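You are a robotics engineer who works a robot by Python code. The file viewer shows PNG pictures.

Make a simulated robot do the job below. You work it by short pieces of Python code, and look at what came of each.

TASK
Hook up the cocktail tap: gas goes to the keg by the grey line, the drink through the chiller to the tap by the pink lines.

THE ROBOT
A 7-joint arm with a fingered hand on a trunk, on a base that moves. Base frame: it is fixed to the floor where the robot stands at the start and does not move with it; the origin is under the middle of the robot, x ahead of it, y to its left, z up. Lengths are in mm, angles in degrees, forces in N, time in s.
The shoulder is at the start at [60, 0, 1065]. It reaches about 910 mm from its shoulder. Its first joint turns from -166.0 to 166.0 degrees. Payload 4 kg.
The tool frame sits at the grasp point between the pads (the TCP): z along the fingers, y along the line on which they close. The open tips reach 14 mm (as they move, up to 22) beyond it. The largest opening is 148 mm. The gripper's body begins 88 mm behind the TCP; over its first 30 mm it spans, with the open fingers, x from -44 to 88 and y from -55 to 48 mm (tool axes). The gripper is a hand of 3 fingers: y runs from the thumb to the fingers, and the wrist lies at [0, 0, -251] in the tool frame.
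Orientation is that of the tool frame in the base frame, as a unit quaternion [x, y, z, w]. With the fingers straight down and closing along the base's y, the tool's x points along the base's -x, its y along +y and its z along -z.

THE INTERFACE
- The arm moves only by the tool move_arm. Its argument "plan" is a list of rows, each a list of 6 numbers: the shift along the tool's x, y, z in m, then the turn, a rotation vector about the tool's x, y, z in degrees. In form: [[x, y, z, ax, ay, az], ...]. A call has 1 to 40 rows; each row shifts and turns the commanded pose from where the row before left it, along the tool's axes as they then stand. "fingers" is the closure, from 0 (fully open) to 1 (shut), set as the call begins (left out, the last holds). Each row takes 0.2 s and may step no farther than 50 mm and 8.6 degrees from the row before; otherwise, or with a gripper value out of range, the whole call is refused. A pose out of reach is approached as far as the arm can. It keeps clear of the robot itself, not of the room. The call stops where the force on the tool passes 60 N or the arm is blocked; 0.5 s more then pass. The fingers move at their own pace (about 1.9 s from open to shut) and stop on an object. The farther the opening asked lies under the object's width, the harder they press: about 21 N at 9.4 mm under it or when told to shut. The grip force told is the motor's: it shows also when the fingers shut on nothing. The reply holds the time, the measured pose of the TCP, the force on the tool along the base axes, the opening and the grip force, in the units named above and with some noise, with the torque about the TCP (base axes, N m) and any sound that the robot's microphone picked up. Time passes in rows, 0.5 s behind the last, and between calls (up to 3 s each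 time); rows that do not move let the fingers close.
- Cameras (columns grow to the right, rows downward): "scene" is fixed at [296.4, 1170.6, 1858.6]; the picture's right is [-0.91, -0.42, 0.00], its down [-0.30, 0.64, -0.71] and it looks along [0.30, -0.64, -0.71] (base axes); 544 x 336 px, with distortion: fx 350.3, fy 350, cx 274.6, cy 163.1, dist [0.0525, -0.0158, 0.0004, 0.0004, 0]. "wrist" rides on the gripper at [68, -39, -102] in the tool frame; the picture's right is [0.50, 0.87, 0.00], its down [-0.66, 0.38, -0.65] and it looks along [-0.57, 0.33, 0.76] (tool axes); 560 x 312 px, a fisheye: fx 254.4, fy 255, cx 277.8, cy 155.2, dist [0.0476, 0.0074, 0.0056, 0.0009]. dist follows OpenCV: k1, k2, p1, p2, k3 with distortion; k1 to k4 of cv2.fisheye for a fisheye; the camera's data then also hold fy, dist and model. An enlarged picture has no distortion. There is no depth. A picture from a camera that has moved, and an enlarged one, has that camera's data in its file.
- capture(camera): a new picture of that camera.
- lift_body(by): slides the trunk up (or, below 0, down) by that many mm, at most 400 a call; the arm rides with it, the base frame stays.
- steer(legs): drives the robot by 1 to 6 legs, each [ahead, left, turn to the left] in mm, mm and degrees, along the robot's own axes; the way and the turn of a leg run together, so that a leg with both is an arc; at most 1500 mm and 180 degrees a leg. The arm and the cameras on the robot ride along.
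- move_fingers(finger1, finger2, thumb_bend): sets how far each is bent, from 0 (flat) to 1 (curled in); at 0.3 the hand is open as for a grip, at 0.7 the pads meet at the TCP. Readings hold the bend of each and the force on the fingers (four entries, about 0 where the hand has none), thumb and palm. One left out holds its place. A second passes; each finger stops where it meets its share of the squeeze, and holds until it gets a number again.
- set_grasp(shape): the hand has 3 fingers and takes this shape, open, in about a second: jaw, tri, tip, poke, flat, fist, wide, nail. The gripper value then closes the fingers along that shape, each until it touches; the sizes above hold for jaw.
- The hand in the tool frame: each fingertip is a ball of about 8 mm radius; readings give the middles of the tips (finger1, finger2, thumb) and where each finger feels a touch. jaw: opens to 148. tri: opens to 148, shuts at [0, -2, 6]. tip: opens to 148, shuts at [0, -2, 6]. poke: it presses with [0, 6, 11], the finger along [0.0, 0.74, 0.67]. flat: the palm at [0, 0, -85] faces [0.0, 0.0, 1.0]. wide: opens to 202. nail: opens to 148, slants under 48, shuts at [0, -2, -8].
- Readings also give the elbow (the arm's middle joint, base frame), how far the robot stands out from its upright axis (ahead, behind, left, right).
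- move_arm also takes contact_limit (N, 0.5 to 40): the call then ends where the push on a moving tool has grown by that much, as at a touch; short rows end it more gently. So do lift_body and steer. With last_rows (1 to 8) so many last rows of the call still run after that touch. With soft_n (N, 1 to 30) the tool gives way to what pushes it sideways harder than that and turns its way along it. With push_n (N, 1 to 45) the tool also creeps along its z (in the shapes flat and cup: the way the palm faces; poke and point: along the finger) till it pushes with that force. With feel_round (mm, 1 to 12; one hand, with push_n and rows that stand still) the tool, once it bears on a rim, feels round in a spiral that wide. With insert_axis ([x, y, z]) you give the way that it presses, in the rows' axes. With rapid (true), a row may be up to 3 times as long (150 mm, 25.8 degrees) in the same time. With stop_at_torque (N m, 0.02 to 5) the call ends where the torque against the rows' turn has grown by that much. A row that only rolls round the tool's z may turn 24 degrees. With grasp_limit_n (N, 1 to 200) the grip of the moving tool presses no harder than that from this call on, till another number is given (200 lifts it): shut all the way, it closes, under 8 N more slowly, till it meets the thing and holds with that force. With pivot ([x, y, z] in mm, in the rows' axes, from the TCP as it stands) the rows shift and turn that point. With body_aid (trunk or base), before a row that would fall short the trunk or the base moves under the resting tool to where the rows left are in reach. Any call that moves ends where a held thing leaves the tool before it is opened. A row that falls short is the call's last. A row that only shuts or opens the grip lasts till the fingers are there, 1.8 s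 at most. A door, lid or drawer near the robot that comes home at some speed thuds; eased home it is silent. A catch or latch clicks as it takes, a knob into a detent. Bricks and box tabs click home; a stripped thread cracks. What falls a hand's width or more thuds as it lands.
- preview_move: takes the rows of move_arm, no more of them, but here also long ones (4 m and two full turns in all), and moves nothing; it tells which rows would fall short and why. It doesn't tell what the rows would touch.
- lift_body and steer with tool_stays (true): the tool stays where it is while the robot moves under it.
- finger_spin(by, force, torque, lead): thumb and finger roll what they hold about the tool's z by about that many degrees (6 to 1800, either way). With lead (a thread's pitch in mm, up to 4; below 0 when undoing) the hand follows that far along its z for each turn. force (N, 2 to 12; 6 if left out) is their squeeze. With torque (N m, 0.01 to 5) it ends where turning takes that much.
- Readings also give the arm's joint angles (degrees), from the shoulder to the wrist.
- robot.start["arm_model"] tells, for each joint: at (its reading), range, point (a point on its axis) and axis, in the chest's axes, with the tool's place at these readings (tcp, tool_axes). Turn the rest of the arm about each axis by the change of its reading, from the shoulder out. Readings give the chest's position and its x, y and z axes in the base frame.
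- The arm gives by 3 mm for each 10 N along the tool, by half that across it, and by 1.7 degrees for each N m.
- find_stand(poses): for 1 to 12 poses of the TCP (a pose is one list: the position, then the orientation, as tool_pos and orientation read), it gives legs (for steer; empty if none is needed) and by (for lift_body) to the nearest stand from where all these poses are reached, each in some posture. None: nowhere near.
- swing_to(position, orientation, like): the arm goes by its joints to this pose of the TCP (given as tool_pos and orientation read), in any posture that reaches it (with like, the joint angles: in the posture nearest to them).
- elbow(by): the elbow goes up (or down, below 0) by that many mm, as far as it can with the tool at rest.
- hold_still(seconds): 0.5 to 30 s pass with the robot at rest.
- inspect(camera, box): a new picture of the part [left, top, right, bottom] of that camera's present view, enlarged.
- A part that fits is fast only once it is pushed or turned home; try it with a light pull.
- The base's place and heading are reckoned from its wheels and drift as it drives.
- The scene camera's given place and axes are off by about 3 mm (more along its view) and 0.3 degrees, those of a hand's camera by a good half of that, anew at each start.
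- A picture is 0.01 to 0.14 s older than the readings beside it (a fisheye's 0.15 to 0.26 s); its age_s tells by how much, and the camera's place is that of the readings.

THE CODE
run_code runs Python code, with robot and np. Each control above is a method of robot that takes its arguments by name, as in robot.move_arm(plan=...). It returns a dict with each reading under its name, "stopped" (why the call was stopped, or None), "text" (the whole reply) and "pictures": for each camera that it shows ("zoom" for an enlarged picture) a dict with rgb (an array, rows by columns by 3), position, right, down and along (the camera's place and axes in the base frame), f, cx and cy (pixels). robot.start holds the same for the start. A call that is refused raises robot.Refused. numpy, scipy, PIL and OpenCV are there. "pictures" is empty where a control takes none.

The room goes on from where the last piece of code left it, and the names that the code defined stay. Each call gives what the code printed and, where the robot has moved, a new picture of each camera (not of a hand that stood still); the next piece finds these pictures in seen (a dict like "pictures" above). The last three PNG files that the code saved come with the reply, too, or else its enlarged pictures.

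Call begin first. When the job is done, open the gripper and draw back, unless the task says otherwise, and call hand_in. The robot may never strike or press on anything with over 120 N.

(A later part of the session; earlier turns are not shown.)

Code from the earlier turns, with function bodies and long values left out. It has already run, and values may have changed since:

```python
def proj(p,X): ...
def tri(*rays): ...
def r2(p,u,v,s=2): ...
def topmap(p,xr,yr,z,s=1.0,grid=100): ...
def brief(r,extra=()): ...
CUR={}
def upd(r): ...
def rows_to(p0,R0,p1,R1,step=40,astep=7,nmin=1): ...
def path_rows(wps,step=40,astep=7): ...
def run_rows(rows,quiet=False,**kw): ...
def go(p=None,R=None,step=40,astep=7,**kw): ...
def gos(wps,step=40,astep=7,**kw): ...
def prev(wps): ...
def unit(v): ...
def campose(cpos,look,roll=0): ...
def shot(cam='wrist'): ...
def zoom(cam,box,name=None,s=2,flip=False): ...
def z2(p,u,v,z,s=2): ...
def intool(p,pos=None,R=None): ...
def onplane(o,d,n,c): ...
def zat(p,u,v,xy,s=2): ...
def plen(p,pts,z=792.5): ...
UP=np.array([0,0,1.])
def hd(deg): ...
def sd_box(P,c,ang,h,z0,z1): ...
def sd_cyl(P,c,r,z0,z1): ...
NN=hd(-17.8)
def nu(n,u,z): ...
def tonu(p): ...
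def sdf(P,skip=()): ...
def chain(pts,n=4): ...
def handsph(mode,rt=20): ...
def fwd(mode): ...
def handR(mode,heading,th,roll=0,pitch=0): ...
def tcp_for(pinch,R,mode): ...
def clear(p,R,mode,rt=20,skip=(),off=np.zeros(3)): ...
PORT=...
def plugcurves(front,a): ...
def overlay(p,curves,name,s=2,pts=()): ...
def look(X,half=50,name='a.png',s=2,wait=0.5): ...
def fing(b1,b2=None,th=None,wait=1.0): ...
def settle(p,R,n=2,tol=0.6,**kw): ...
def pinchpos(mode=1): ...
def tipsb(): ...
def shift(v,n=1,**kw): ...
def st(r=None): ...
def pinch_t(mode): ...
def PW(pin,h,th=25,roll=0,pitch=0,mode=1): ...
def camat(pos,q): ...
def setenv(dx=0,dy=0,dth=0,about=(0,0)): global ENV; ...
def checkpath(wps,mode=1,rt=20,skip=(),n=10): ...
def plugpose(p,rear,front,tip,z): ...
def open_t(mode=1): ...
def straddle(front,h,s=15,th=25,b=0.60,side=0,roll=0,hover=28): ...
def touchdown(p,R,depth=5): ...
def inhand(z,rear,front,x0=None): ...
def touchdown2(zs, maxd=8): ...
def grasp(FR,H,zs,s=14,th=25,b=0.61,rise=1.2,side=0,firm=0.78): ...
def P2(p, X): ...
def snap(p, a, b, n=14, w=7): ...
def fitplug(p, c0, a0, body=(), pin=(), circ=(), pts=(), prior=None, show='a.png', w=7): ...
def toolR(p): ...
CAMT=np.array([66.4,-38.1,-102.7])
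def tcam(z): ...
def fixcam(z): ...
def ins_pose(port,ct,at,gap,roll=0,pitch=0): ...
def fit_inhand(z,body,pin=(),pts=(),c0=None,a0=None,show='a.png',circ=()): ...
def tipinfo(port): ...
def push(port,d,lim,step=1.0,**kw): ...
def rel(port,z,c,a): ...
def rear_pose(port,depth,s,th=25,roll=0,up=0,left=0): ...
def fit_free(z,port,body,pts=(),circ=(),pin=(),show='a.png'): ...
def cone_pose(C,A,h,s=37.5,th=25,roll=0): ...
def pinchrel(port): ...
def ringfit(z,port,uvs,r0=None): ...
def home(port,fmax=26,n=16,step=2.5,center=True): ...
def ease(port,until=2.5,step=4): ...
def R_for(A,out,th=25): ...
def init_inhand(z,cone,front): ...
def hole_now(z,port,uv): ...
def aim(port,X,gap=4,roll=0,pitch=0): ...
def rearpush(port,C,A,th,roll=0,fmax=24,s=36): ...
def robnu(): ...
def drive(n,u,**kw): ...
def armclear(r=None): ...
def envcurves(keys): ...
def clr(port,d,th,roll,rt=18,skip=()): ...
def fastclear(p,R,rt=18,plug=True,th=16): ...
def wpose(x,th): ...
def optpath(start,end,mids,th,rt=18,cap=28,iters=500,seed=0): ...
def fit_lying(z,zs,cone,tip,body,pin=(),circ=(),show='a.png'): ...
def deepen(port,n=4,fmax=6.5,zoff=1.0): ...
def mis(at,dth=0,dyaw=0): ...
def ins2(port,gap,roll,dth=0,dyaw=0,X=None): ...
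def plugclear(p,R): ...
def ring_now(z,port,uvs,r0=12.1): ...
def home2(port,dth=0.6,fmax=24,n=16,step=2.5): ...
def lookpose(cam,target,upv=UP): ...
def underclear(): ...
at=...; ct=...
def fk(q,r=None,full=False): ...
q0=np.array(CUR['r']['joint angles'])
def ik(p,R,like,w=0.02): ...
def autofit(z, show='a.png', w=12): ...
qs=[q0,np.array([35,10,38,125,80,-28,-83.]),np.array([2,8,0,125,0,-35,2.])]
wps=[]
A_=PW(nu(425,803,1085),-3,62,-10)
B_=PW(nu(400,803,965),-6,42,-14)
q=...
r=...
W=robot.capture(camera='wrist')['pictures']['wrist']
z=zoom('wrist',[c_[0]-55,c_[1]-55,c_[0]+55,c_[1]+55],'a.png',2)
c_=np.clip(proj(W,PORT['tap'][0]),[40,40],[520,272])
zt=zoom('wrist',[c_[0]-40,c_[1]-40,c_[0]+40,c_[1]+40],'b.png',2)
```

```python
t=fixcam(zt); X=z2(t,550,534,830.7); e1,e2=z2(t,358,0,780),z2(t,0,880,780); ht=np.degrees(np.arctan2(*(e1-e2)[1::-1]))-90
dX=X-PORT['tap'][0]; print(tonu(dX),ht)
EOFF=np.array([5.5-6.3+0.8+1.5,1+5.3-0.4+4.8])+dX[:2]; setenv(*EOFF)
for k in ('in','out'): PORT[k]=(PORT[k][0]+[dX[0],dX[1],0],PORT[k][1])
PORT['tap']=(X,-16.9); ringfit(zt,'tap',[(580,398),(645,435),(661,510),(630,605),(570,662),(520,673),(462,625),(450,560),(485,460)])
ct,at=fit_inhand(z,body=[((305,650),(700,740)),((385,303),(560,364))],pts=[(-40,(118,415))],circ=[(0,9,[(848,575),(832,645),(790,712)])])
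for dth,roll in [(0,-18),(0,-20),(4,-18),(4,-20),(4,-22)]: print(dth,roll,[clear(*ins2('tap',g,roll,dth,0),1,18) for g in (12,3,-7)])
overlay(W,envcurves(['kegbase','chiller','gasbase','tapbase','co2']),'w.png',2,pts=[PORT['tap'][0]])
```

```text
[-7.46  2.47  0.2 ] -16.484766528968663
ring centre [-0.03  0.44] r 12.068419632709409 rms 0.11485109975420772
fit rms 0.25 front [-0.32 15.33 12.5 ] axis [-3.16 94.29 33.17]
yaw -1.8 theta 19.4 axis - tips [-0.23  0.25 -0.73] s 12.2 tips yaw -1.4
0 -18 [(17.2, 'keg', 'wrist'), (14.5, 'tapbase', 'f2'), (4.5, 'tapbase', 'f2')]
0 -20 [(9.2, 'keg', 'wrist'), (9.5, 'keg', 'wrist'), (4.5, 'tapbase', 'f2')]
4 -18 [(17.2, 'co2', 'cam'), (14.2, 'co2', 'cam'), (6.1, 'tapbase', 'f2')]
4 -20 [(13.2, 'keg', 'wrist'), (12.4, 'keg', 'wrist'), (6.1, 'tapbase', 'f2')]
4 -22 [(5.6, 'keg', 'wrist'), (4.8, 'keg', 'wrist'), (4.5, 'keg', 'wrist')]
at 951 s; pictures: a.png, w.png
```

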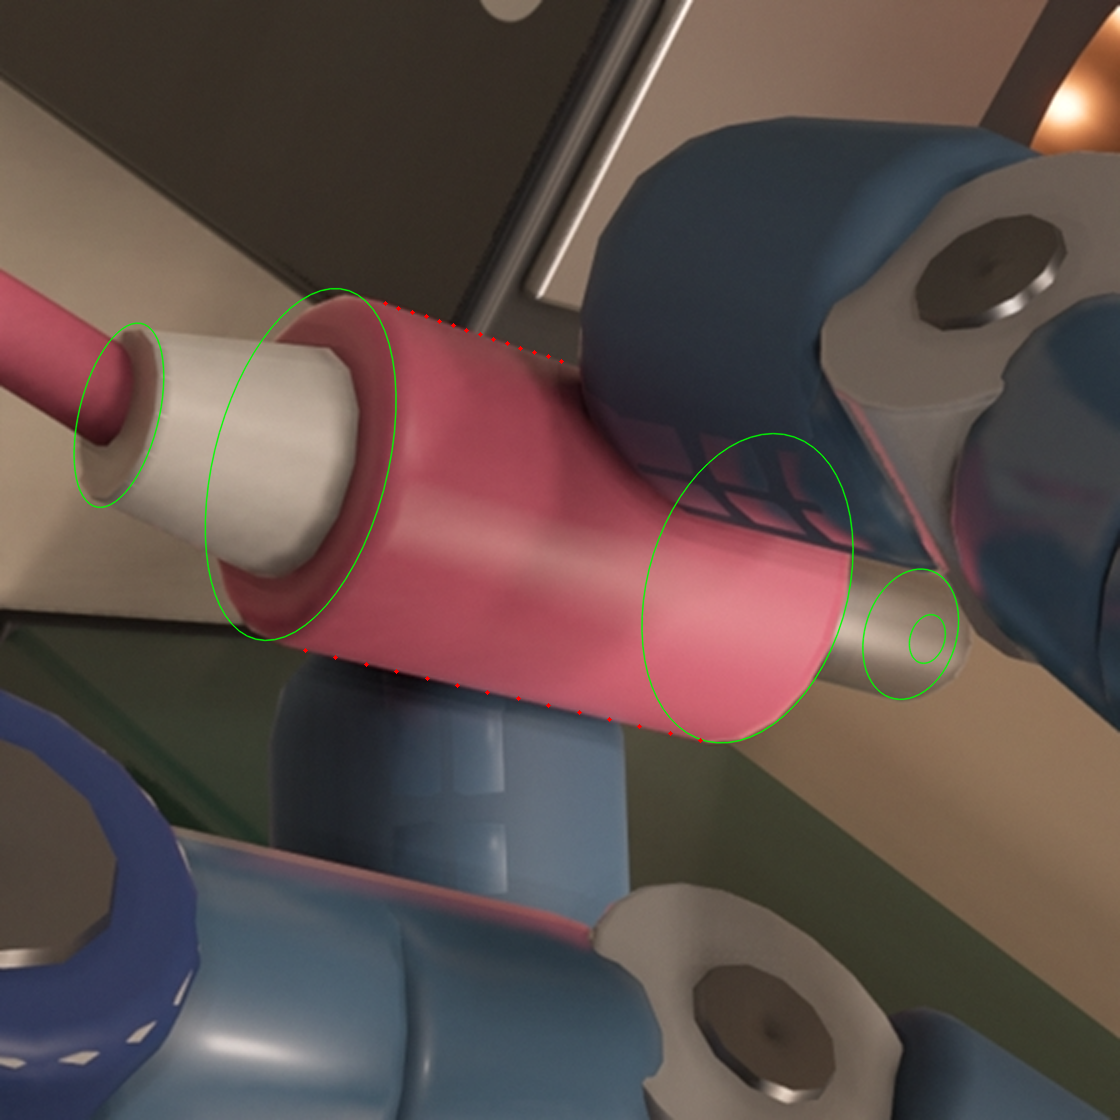

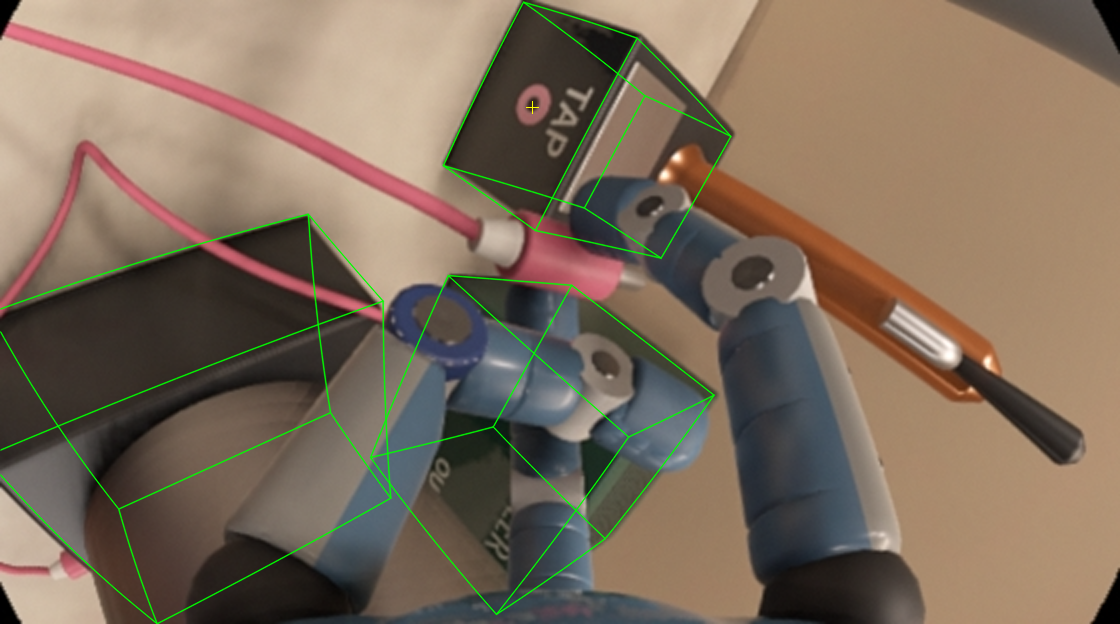

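```python
C_=PW(nu(445,805,925),-14,28,-12); D_=PW(nu(500,823,850),-16,23,-16); E_=ins2('tap',10,-17.5,2,0)
checkpath([C_,D_,E_],rt=18)
r=go(*C_,step=20,astep=5,quiet=True); armclear()
r=upd(robot.elbow(by=70)); print(r['stopped']); c_=armclear()
if c_>25:
    r=go(*D_,step=15,astep=4,quiet=True); c_=armclear()
    if c_>15:
        r=go(*E_,step=8,astep=3,quiet=True); settle(*E_,n=1); armclear(); tipinfo('tap')
z=look(PORT['tap'][0]-hd(-16.9)*27,58,'a.png')
```

```text
clearance [(34.2, 'keg', 'palm'), (20.8, 'keg', 'wrist'), (15.7, 'co2', 'cam')]
   arm clear 89 keg elbow [  74.95  688.05 1351.1 ] wrist [ 321.74  750.05 1148.17] J [40.3, 34.9, 40.6, 111.0, -18.1, 15.8, 4.9]
None
   arm clear 89 keg elbow [  81.3   744.18 1366.4 ] wrist [ 321.68  750.56 1147.87] J [23.9, 29.9, 19.4, 111.0, 25.3, 16.4, -33.2]
   arm clear 24 keg elbow [ 155.41  742.34 1298.4 ] wrist [ 394.44  751.99 1076.97] J [17.2, 46.7, 14.6, 94.2, 23.7, 21.3, -28.2]
   arm clear 25 keg elbow [ 183.33  756.46 1257.5 ] wrist [ 442.77  765.55 1059.33] J [12.0, 54.6, 11.3, 80.5, 22.0, 27.6, -24.2]
   tip (in,left,up) [-12.16  -0.45   0.3 ] force [-0.41 -0.02  1.1 ] ff [6.4, 6.4] tips [[14.3, 3.9, 9.4], [-13.7, 3.3, 9.0]]
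at 960 s; pictures: scene, wrist, a.png
```

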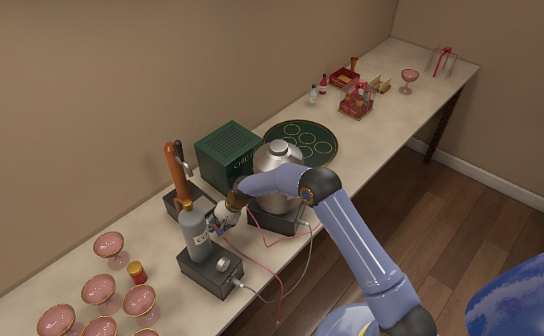

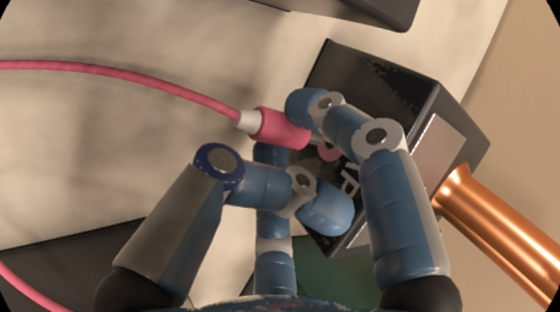

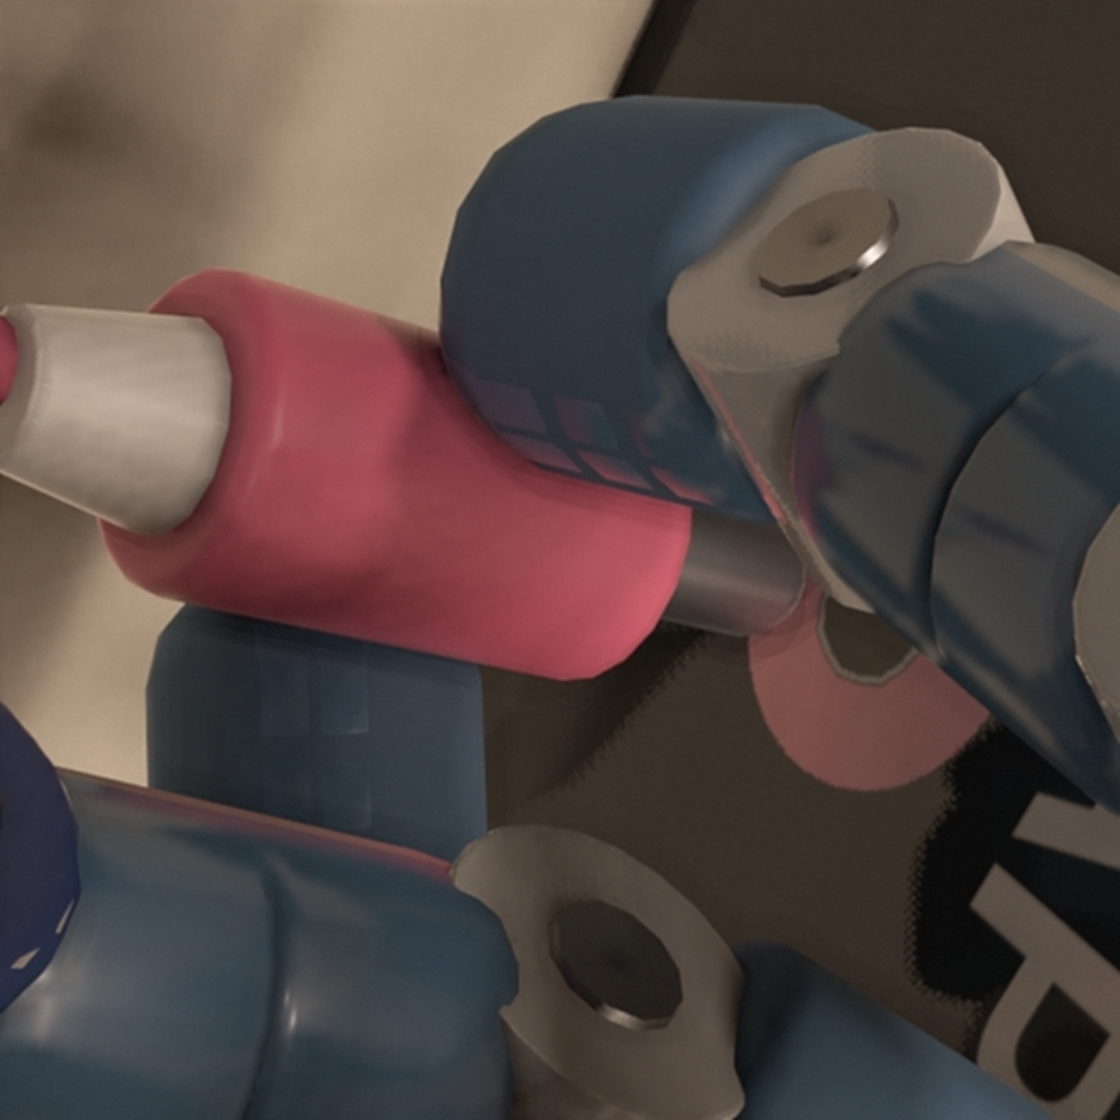

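```python
h=PORT['tap'][1]; B=np.c_[hd(h),np.cross(UP,hd(h)),UP]
rp=[(749,645),(760,710),(800,765),(865,791),(925,776),(985,722)]
X=ringfit(z,'tap',rp,r0=12.1); X3=ring_now(z,'tap',rp)
ct,at=fit_inhand(z,body=[((180,598),(555,677)),((255,276),(425,326))],circ=[(0,9,[(690,525),(674,590),(632,655)]),(-30,9,[(103,530),(135,585),(205,270)])],show='b.png')
tipinfo('tap')
if np.linalg.norm(X3-PORT['tap'][0])<4:
    p,R=ins2('tap',2.5,-17.5,1.5,0,X3); print(clear(p,R,1,18))
    go(p,R,step=3,astep=2,quiet=True,contact_limit=4); upd(robot.hold_still(seconds=0.5)); tipinfo('tap')
    push('tap',11,3.5)
    z=look(PORT['tap'][0]-hd(h)*20,55,'a.png')
```

```text
ring centre [ 0.73 -0.22] r 12.0 rms 0.049062306158639386
ring now [-0.8  -0.66] free [-0.68 -0.7  12.2 ]
fit rms 0.66 front [-1.45 15.64 14.53] axis [-6.71 91.5  39.79]
yaw -3.8 theta 23.5 axis - tips [-0.86 -0.09  0.06] s 13.2 tips yaw -1.5
   tip (in,left,up) [-11.09  -1.28  -2.91] force [-0.28 -0.26 -0.53] ff [6.3, 6.3] tips [[14.3, 3.9, 9.4], [-13.7, 3.3, 9.0]]
(16.4, 'tapbase', 'f2')
   tip (in,left,up) [-2.71  0.37 -0.03] force [-0.56 -0.05 -0.53] ff [6.3, 6.4] tips [[14.3, 3.9, 9.4], [-13.7, 3.3, 9.0]]
push stopped in row 7: the force on the tool changed by as much a [-2.2, 0.4, -0.6]
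   tip (in,left,up) [ 1.78 -1.02  0.35] force [-0.55 -0.22 -0.18] ff [6.6, 6.9] tips [[14.4, 2.5, 7.4], [-14.7, 2.4, 8.4]]
at 965 s; pictures: scene, wrist, b.png, a.png
```

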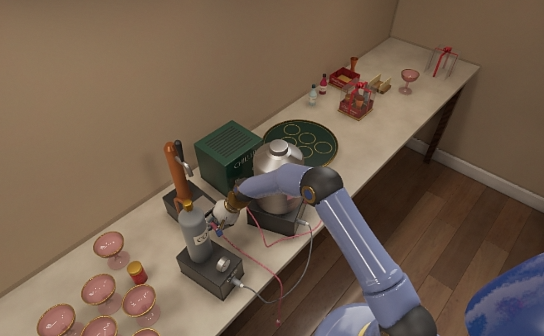

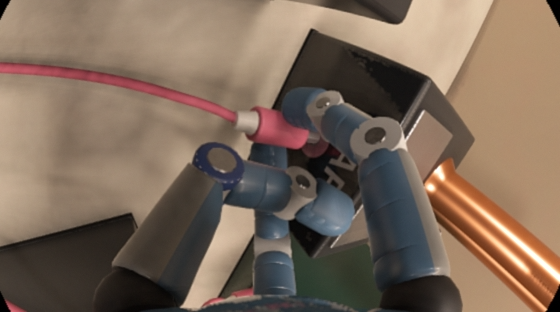

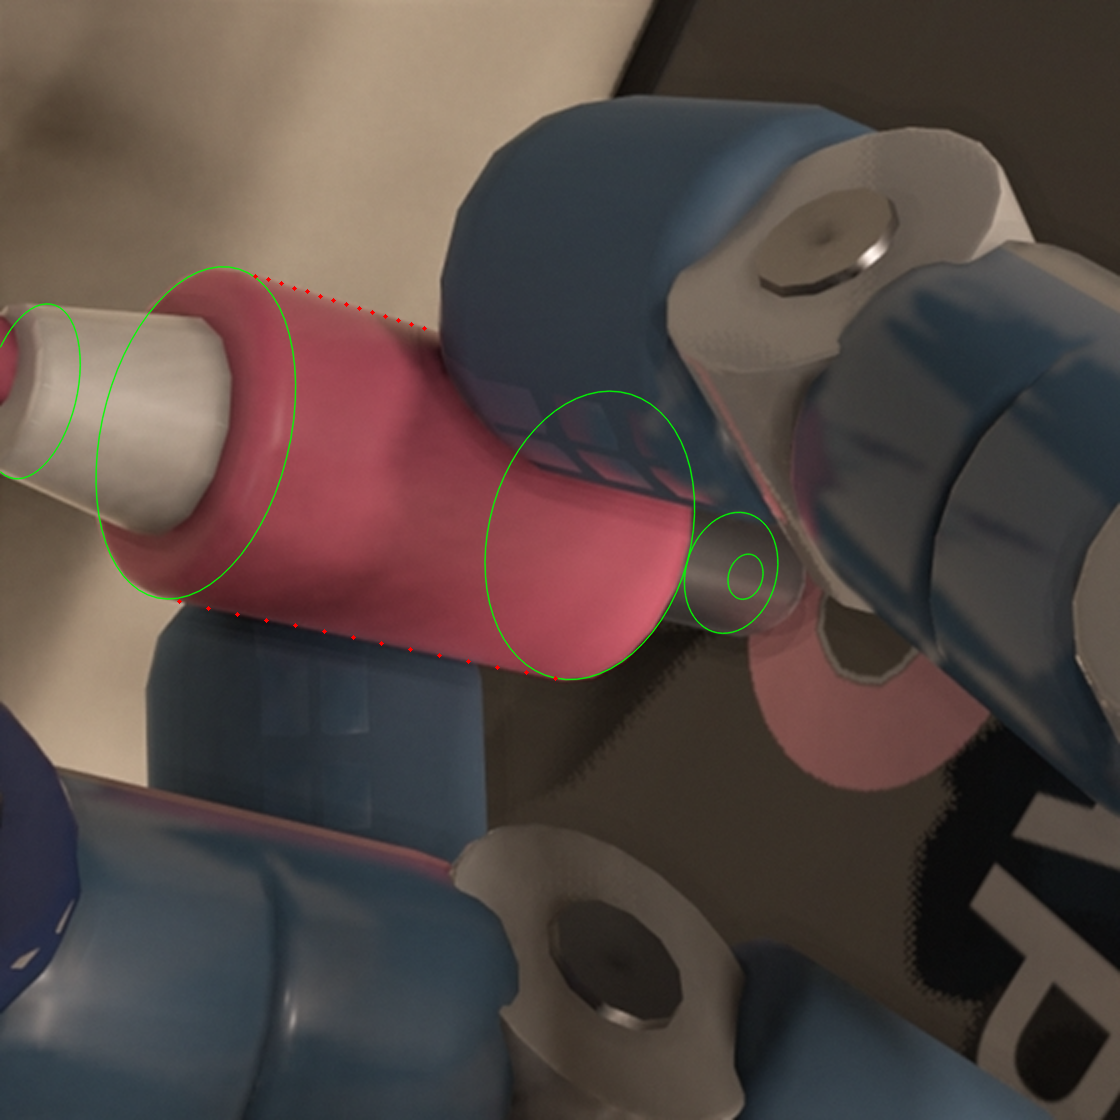

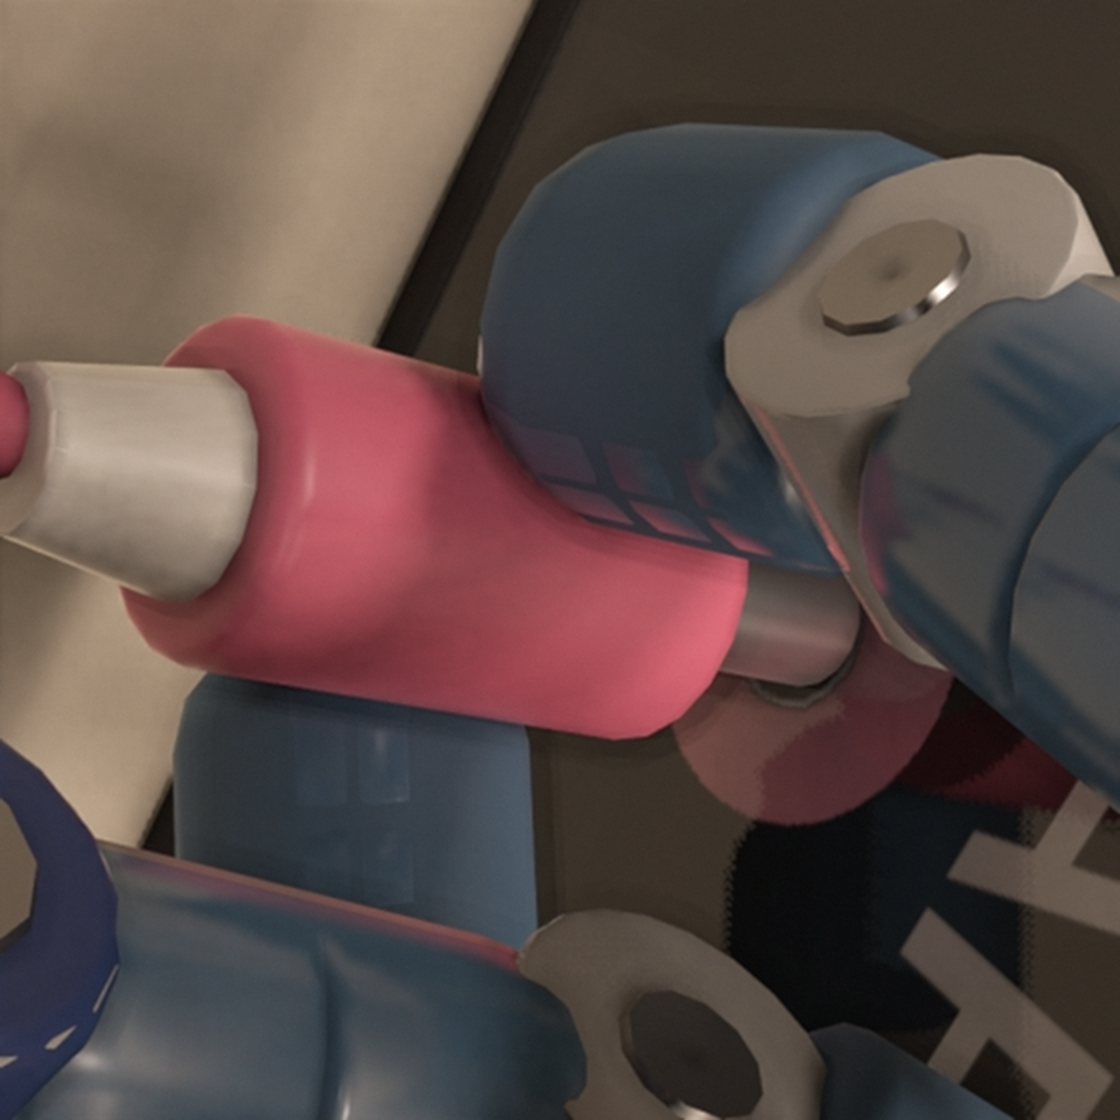

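```python
rp=[(675,730),(700,780),(745,815),(795,825),(860,808),(910,762),(945,690)]
X3=ring_now(z,'tap',rp); X=ringfit(z,'tap',rp,r0=12.1)
ct,at=fit_inhand(z,body=[((205,670),(590,736)),((275,322),(465,371))],pin=[((728,673),(790,685))],circ=[(0,9,[(747,580),(735,640),(690,708)]),(-40,4.5,[(25,365),(49,410),(44,480),(15,530)])],show='b.png')
T=z['tp']+z['tR'].apply(ct+at*15); print('tip - hole',(T-X3)@B,'axis',z['tR'].apply(at)@B*57.3)
```

```text
ring now [-1.04 -0.17] free [-1.45  0.15 11.68]
ring centre [-0.62  0.08] r 12.0 rms 0.16111501871926442
fit rms 2.02 front [-1.89 14.08 14.97] axis [-7.75 88.92 45.1 ]
yaw -4.4 theta 26.9 axis - tips [-0.68 -0.52  0.91] s 13.7 tips yaw 0.7
tip - hole [ 0.46 -0.05 -1.53] axis [57.27  0.08 -1.79]
at 965 s; pictures: b.png
```

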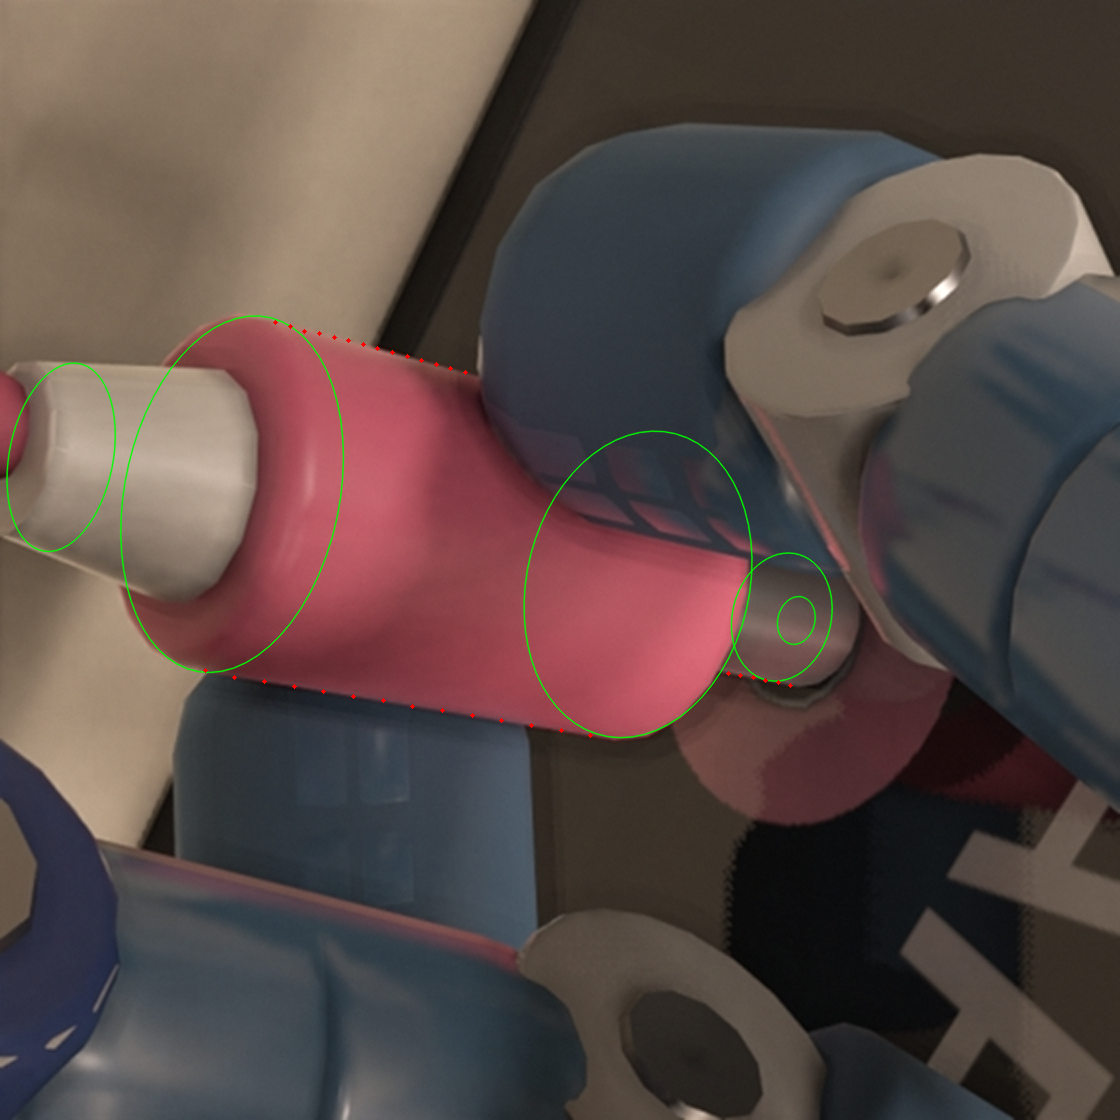

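```python
ct,at=fit_inhand(z,body=[((205,670),(590,736)),((275,322),(465,371))],pin=[((728,673),(790,685))],pts=[(-40,(4,450))],circ=[(0,9,[(747,580),(735,640),(690,708)])],c0=np.array([-0.3,14,12.]),a0=unit([-.02,.93,.35]),show='b.png')
T=z['tp']+z['tR'].apply(ct+at*15); print('tip - hole',(T-X3)@B,'axis',z['tR'].apply(at)@B*57.3)
```

```text
fit rms 0.26 front [-0.22 13.46 12.55] axis [ 0.2  93.2  36.25]
yaw 0.1 theta 21.3 axis - tips [-0.09 -0.12  0.32] s 11.9 tips yaw 0.5
tip - hole [-1.31  1.68  2.48] axis [57.02  2.96  4.85]
at 965 s; pictures: b.png
```

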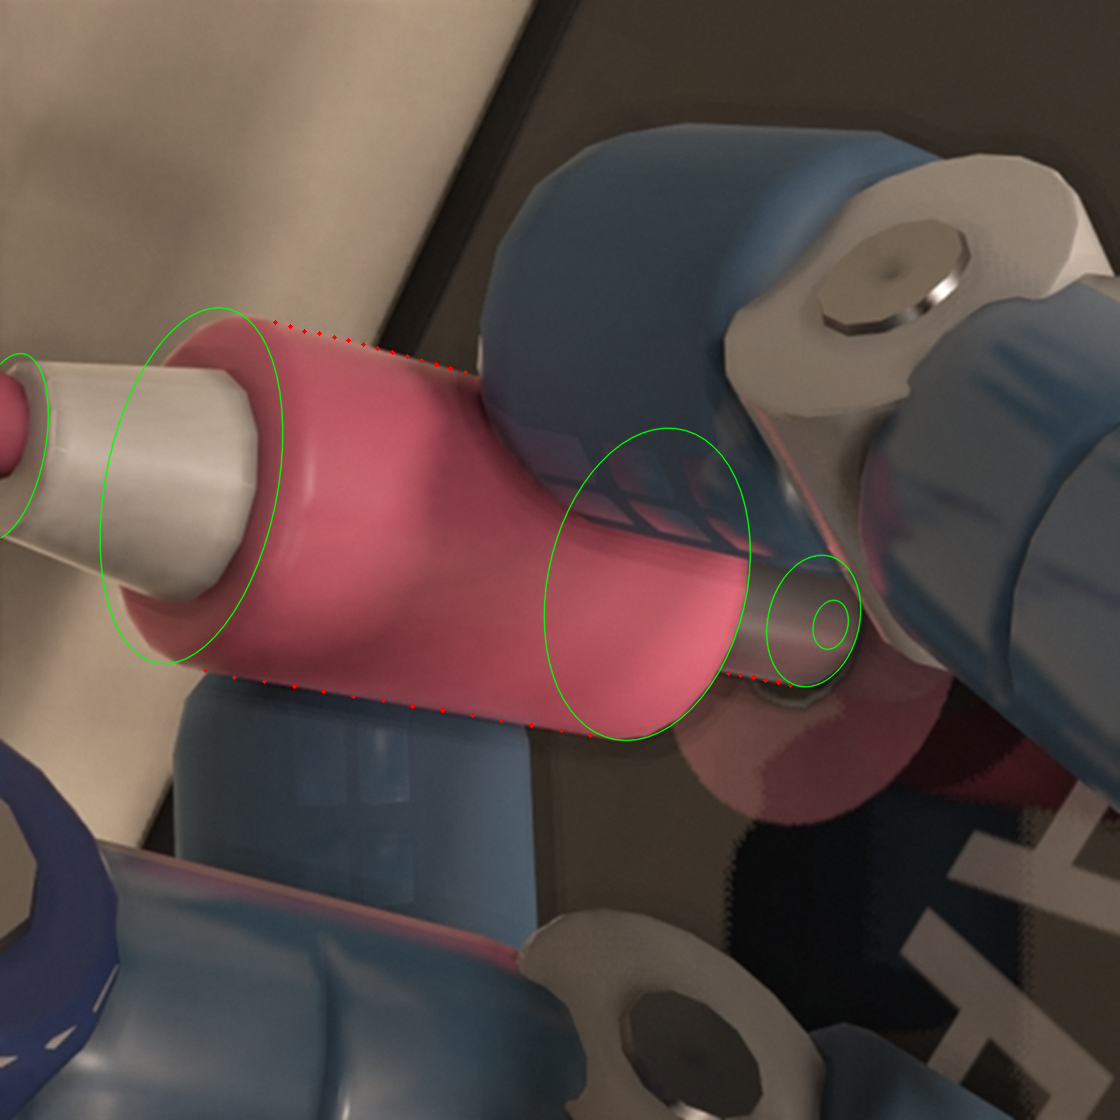

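```python
Xa=X3+B@[-0.8,0.5,0.6]
shift(-hd(h)*2.0,1,quiet=True)
p,R=ins2('tap',2.0,-17.5,1.0,0,Xa); print(clear(p,R,1,18))
go(p,R,step=3,astep=2,quiet=True); upd(robot.hold_still(seconds=0.5)); print((CUR['p']-p)@B); tipinfo('tap')
push('tap',11,3.5)
z=look(PORT['tap'][0]-hd(h)*24,58,'a.png')
```

```text
(11.9, 'co2', 'cam')
[-0.01 -0.62 -1.37]
   tip (in,left,up) [-2.79 -1.16 -0.83] force [-0.41 -0.07  0.  ] ff [6.7, 6.8] tips [[14.4, 2.5, 7.4], [-13.7, 2.9, 9.5]]
push stopped in row 9: the force on the tool changed by as much a [-1.0, 0.9, 1.1]
   tip (in,left,up) [ 3.92 -1.94 -0.63] force [-1.18  0.32 -0.11] ff [7.0, 6.6] tips [[13.9, 1.5, 7.5], [-13.3, 2.9, 7.5]]
at 970 s; pictures: scene, wrist, a.png
```

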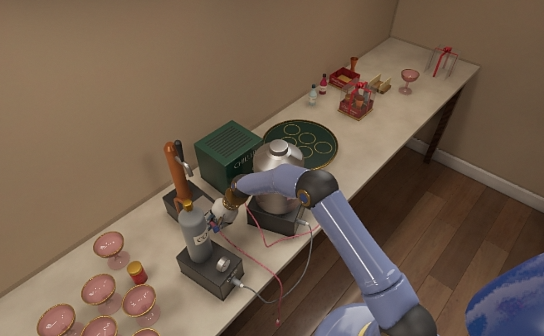

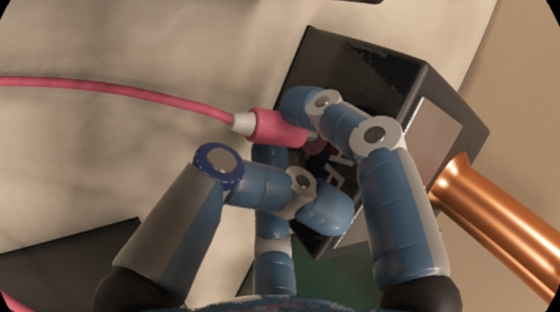

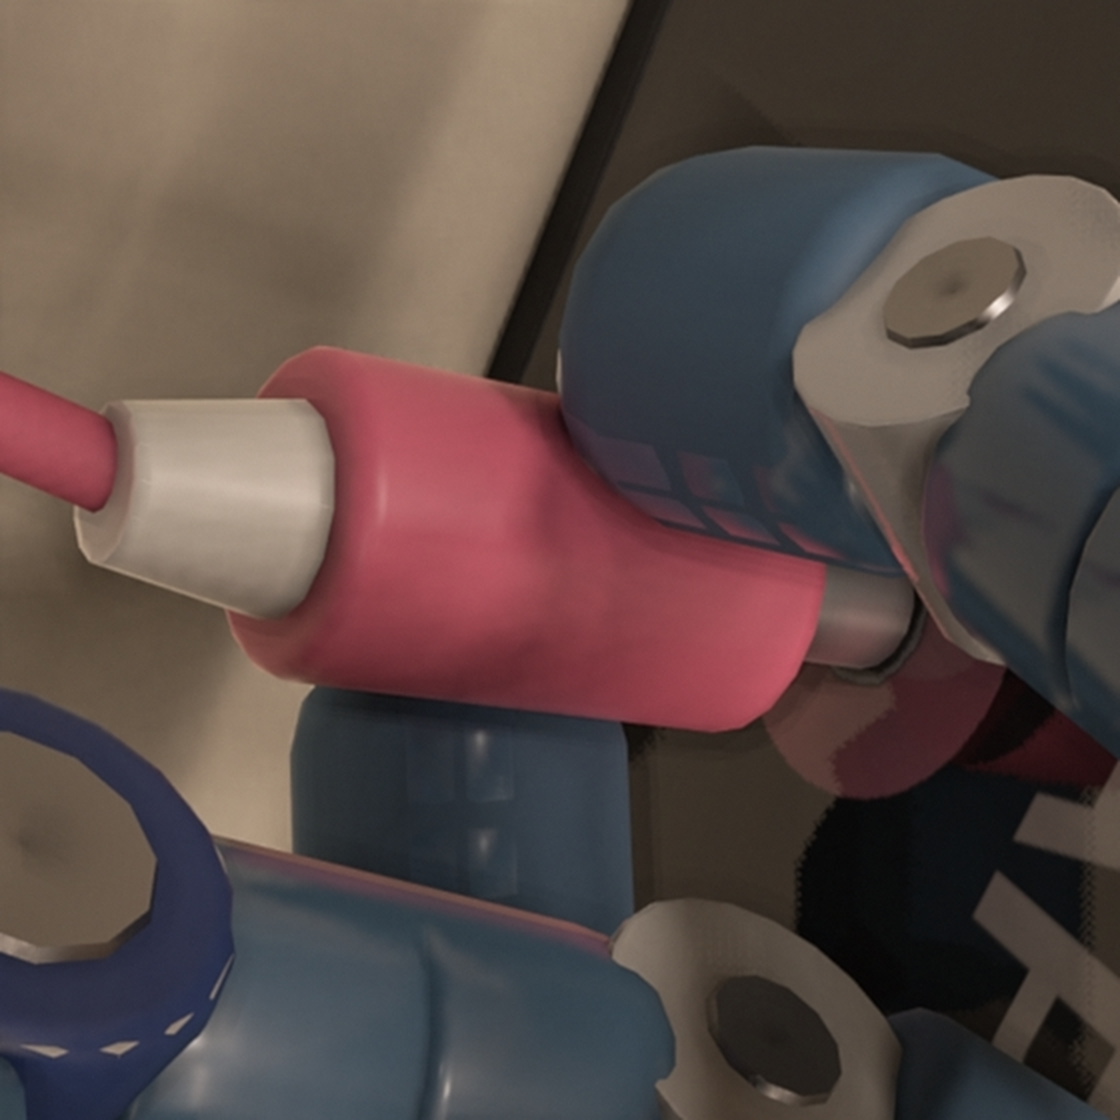

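```python
rp=[(763,718),(785,758),(820,787),(865,798),(925,782),(972,738),(1002,675)]
X=ringfit(z,'tap',rp,r0=12.1); X3=ring_now(z,'tap',rp)
PORT['tap']=((X+PORT['tap'][0])/2,h)
ct,at=fit_inhand(z,body=[((310,684),(690,729)),((355,352),(545,392))],pin=[((810,662),(860,669))],pts=[(-40,(106,482))],circ=[(0,9,[(823,580),(810,645),(770,708)])],show='b.png')
T=z['tp']+z['tR'].apply(ct+at*15); print('tip - hole',(T-X3)@B,'axis',z['tR'].apply(at)@B*57.3); pinchrel('tap')
```

```text
ring centre [ 0.28 -0.26] r 12.0 rms 0.12841359947253023
ring now [-0.33  0.23] free [-0.67  0.49 11.75]
fit rms 0.35 front [ 0.62 13.19 12.38] axis [ 6.52 93.31 35.37]
yaw 3.7 theta 20.8 axis - tips [-0.46 -0.21  0.63] s 12.0 tips yaw 2.8
tip - hole [ 3.58  0.03 -0.15] axis [57.16  2.99  2.7 ]
   pinch rel [-23.41  -1.6   -0.29] F [-1.15 -0.05  0.01] ff [6.9, 6.5] tips [[13.9, 1.5, 7.5], [-13.3, 2.9, 7.5]] [] None
at 970 s; pictures: b.png
```

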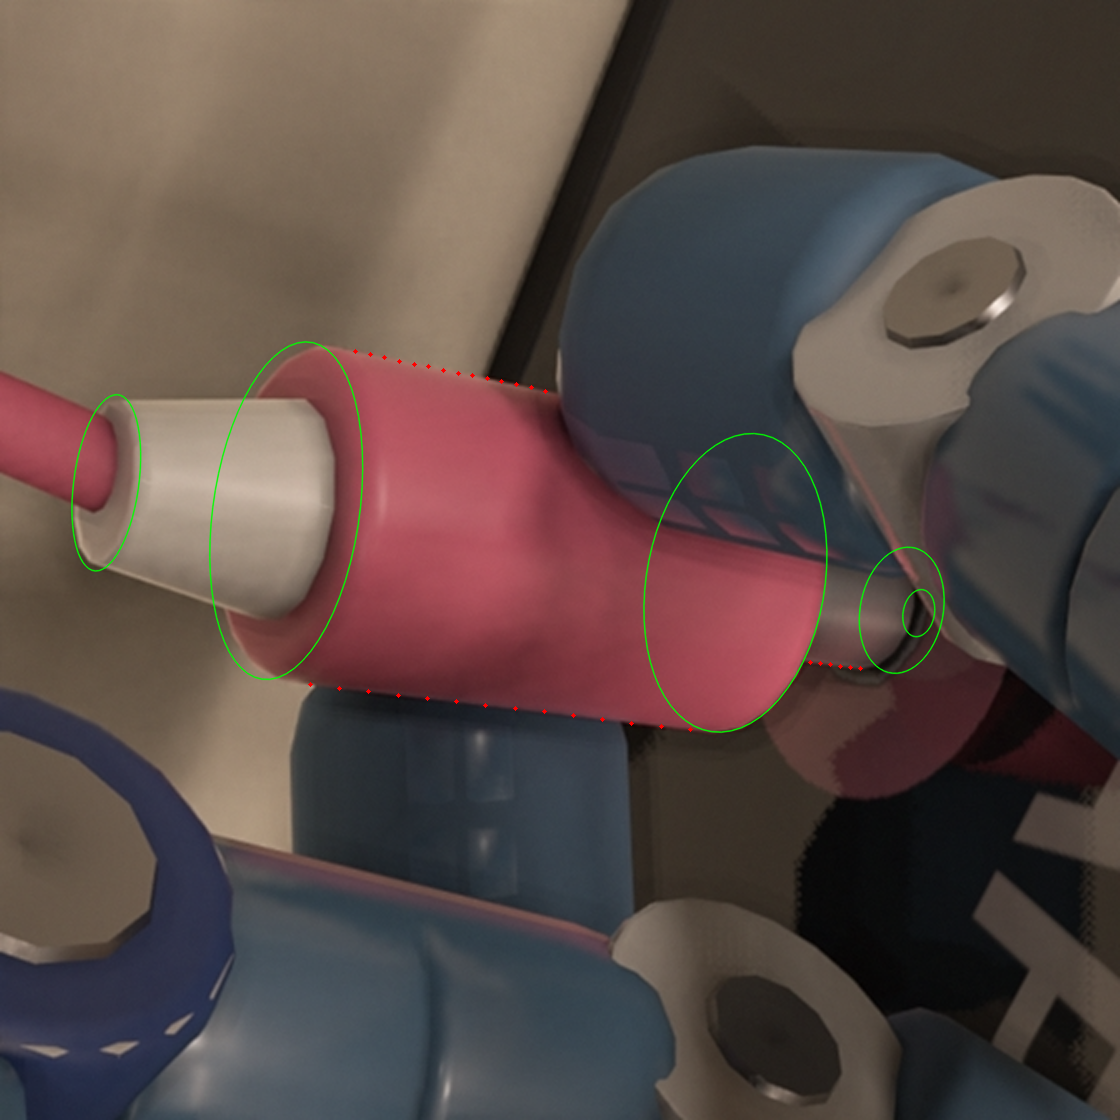

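```python
for v in [(1.5,1.0,1.0),(1.5,0.3,0.3),(1.2,-0.6,0.5),(1.2,0.8,-0.8),(1.0,-0.5,0.4),(1.0,0,0)]:
    r=shift(B@np.array(v,float),1,quiet=True); pinchrel('tap')
    if -np.array(r['force'])@hd(h)>5.5 or (tipsb()[:2].mean(0)-PORT['tap'][0])@hd(h)>-18: break
print(clear(CUR['p'],CUR['R'],1,15),CUR['r'].get('touch'))
z=look(PORT['tap'][0]-hd(h)*24,58,'a.png')
```

```text
pinch rel [-23.    -1.15   1.15] F [-2.45 -0.54  0.1 ] ff [6.2, 6.7] tips [[13.9, 1.5, 7.5], [-15.2, 1.9, 7.5]] [] None
   pinch rel [-24.2   -1.65  -0.9 ] F [-5.38 -1.22  0.  ] ff [6.5, 6.9] tips [[13.9, 1.5, 7.5], [-15.6, 0.2, 7.9]] [] None
   pinch rel [-23.12  -1.34   0.69] F [-4.94 -1.29  0.2 ] ff [6.7, 6.7] tips [[13.8, 1.1, 8.0], [-15.6, 0.2, 7.9]] [] None
   pinch rel [-22.24   0.33  -0.6 ] F [-5.94  0.29  0.1 ] ff [6.6, 7.0] tips [[13.8, 1.1, 8.0], [-14.2, -0.2, 8.4]] [] None
(6.7, 'tapbase', 'f1') [[7.9, 0.7, 8.5], [-9.1, 0.9, 7.8], None]
at 973 s; pictures: scene, wrist, a.png
```

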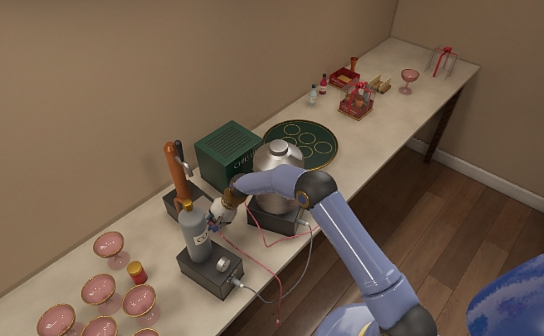

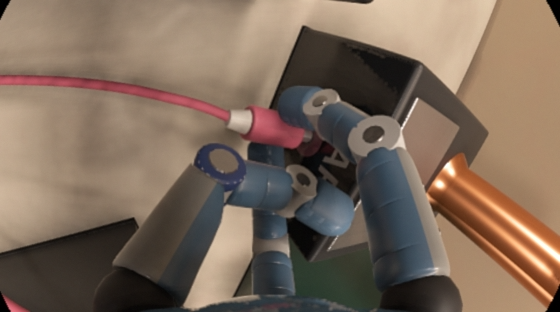

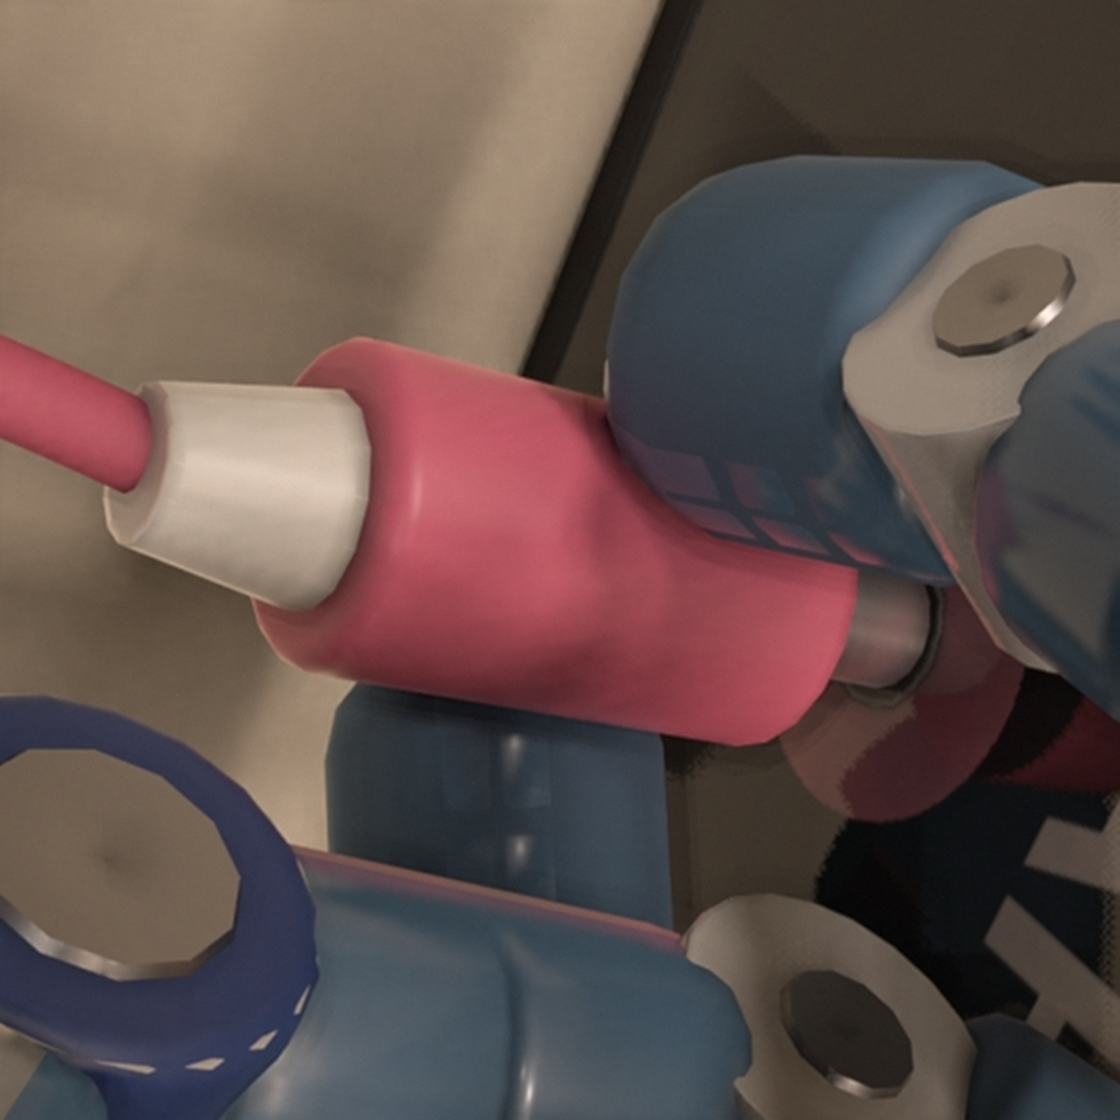

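```python
rp=[(781,745),(803,785),(840,813),(882,822),(940,806),(990,757),(1020,690)]
X=ringfit(z,'tap',rp,r0=12.1); X3=ring_now(z,'tap',rp)
ct,at=fit_inhand(z,body=[((335,675),(710,743)),((400,345),(590,396))],pin=[((838,680),(880,687))],pts=[(-40,(137,463))],circ=[(0,9,[(856,590),(840,655),(795,722)])],show='b.png')
T=z['tp']+z['tR'].apply(ct+at*15); print('tip - hole',(T-X3)@B,'axis',z['tR'].apply(at)@B*57.3); pinchrel('tap')
old=PORT['tap']; PORT['tap']=(X,h)
C,A=fit_free(z,'tap',body=[((335,675),(710,743)),((400,345),(590,396))],pin=[((838,680),(880,687))],pts=[(-40,(137,463))],circ=[(0,9,[(856,590),(840,655),(795,722)])],show=None)
```

```text
ring centre [-0.21  0.33] r 12.0 rms 0.09685310525289241
ring now [-0.61  0.26] free [-0.6   0.25 12.1 ]
fit rms 0.26 front [-0.36 10.81 11.56] axis [ 1.15 93.63 35.11]
yaw 0.7 theta 20.6 axis - tips [-0.29  0.17 -0.46] s 10.9 tips yaw -2.2
tip - hole [3.61 0.51 0.38] axis [57.27 -0.01  1.9 ]
   pinch rel [-22.24   0.33  -0.6 ] F [-5.86 -0.33 -0.31] ff [6.6, 7.0] tips [[13.8, 1.1, 8.0], [-14.2, -0.2, 8.4]] [] None
fit rms 0.23 front [797.52 626.45 830.47] axis [ 95.62 -29.08   3.27]
tip rel [4.04 0.34 0.06] yaw -0.0 pitch 1.9 gap 11.0
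at 973 s; pictures: b.png
```

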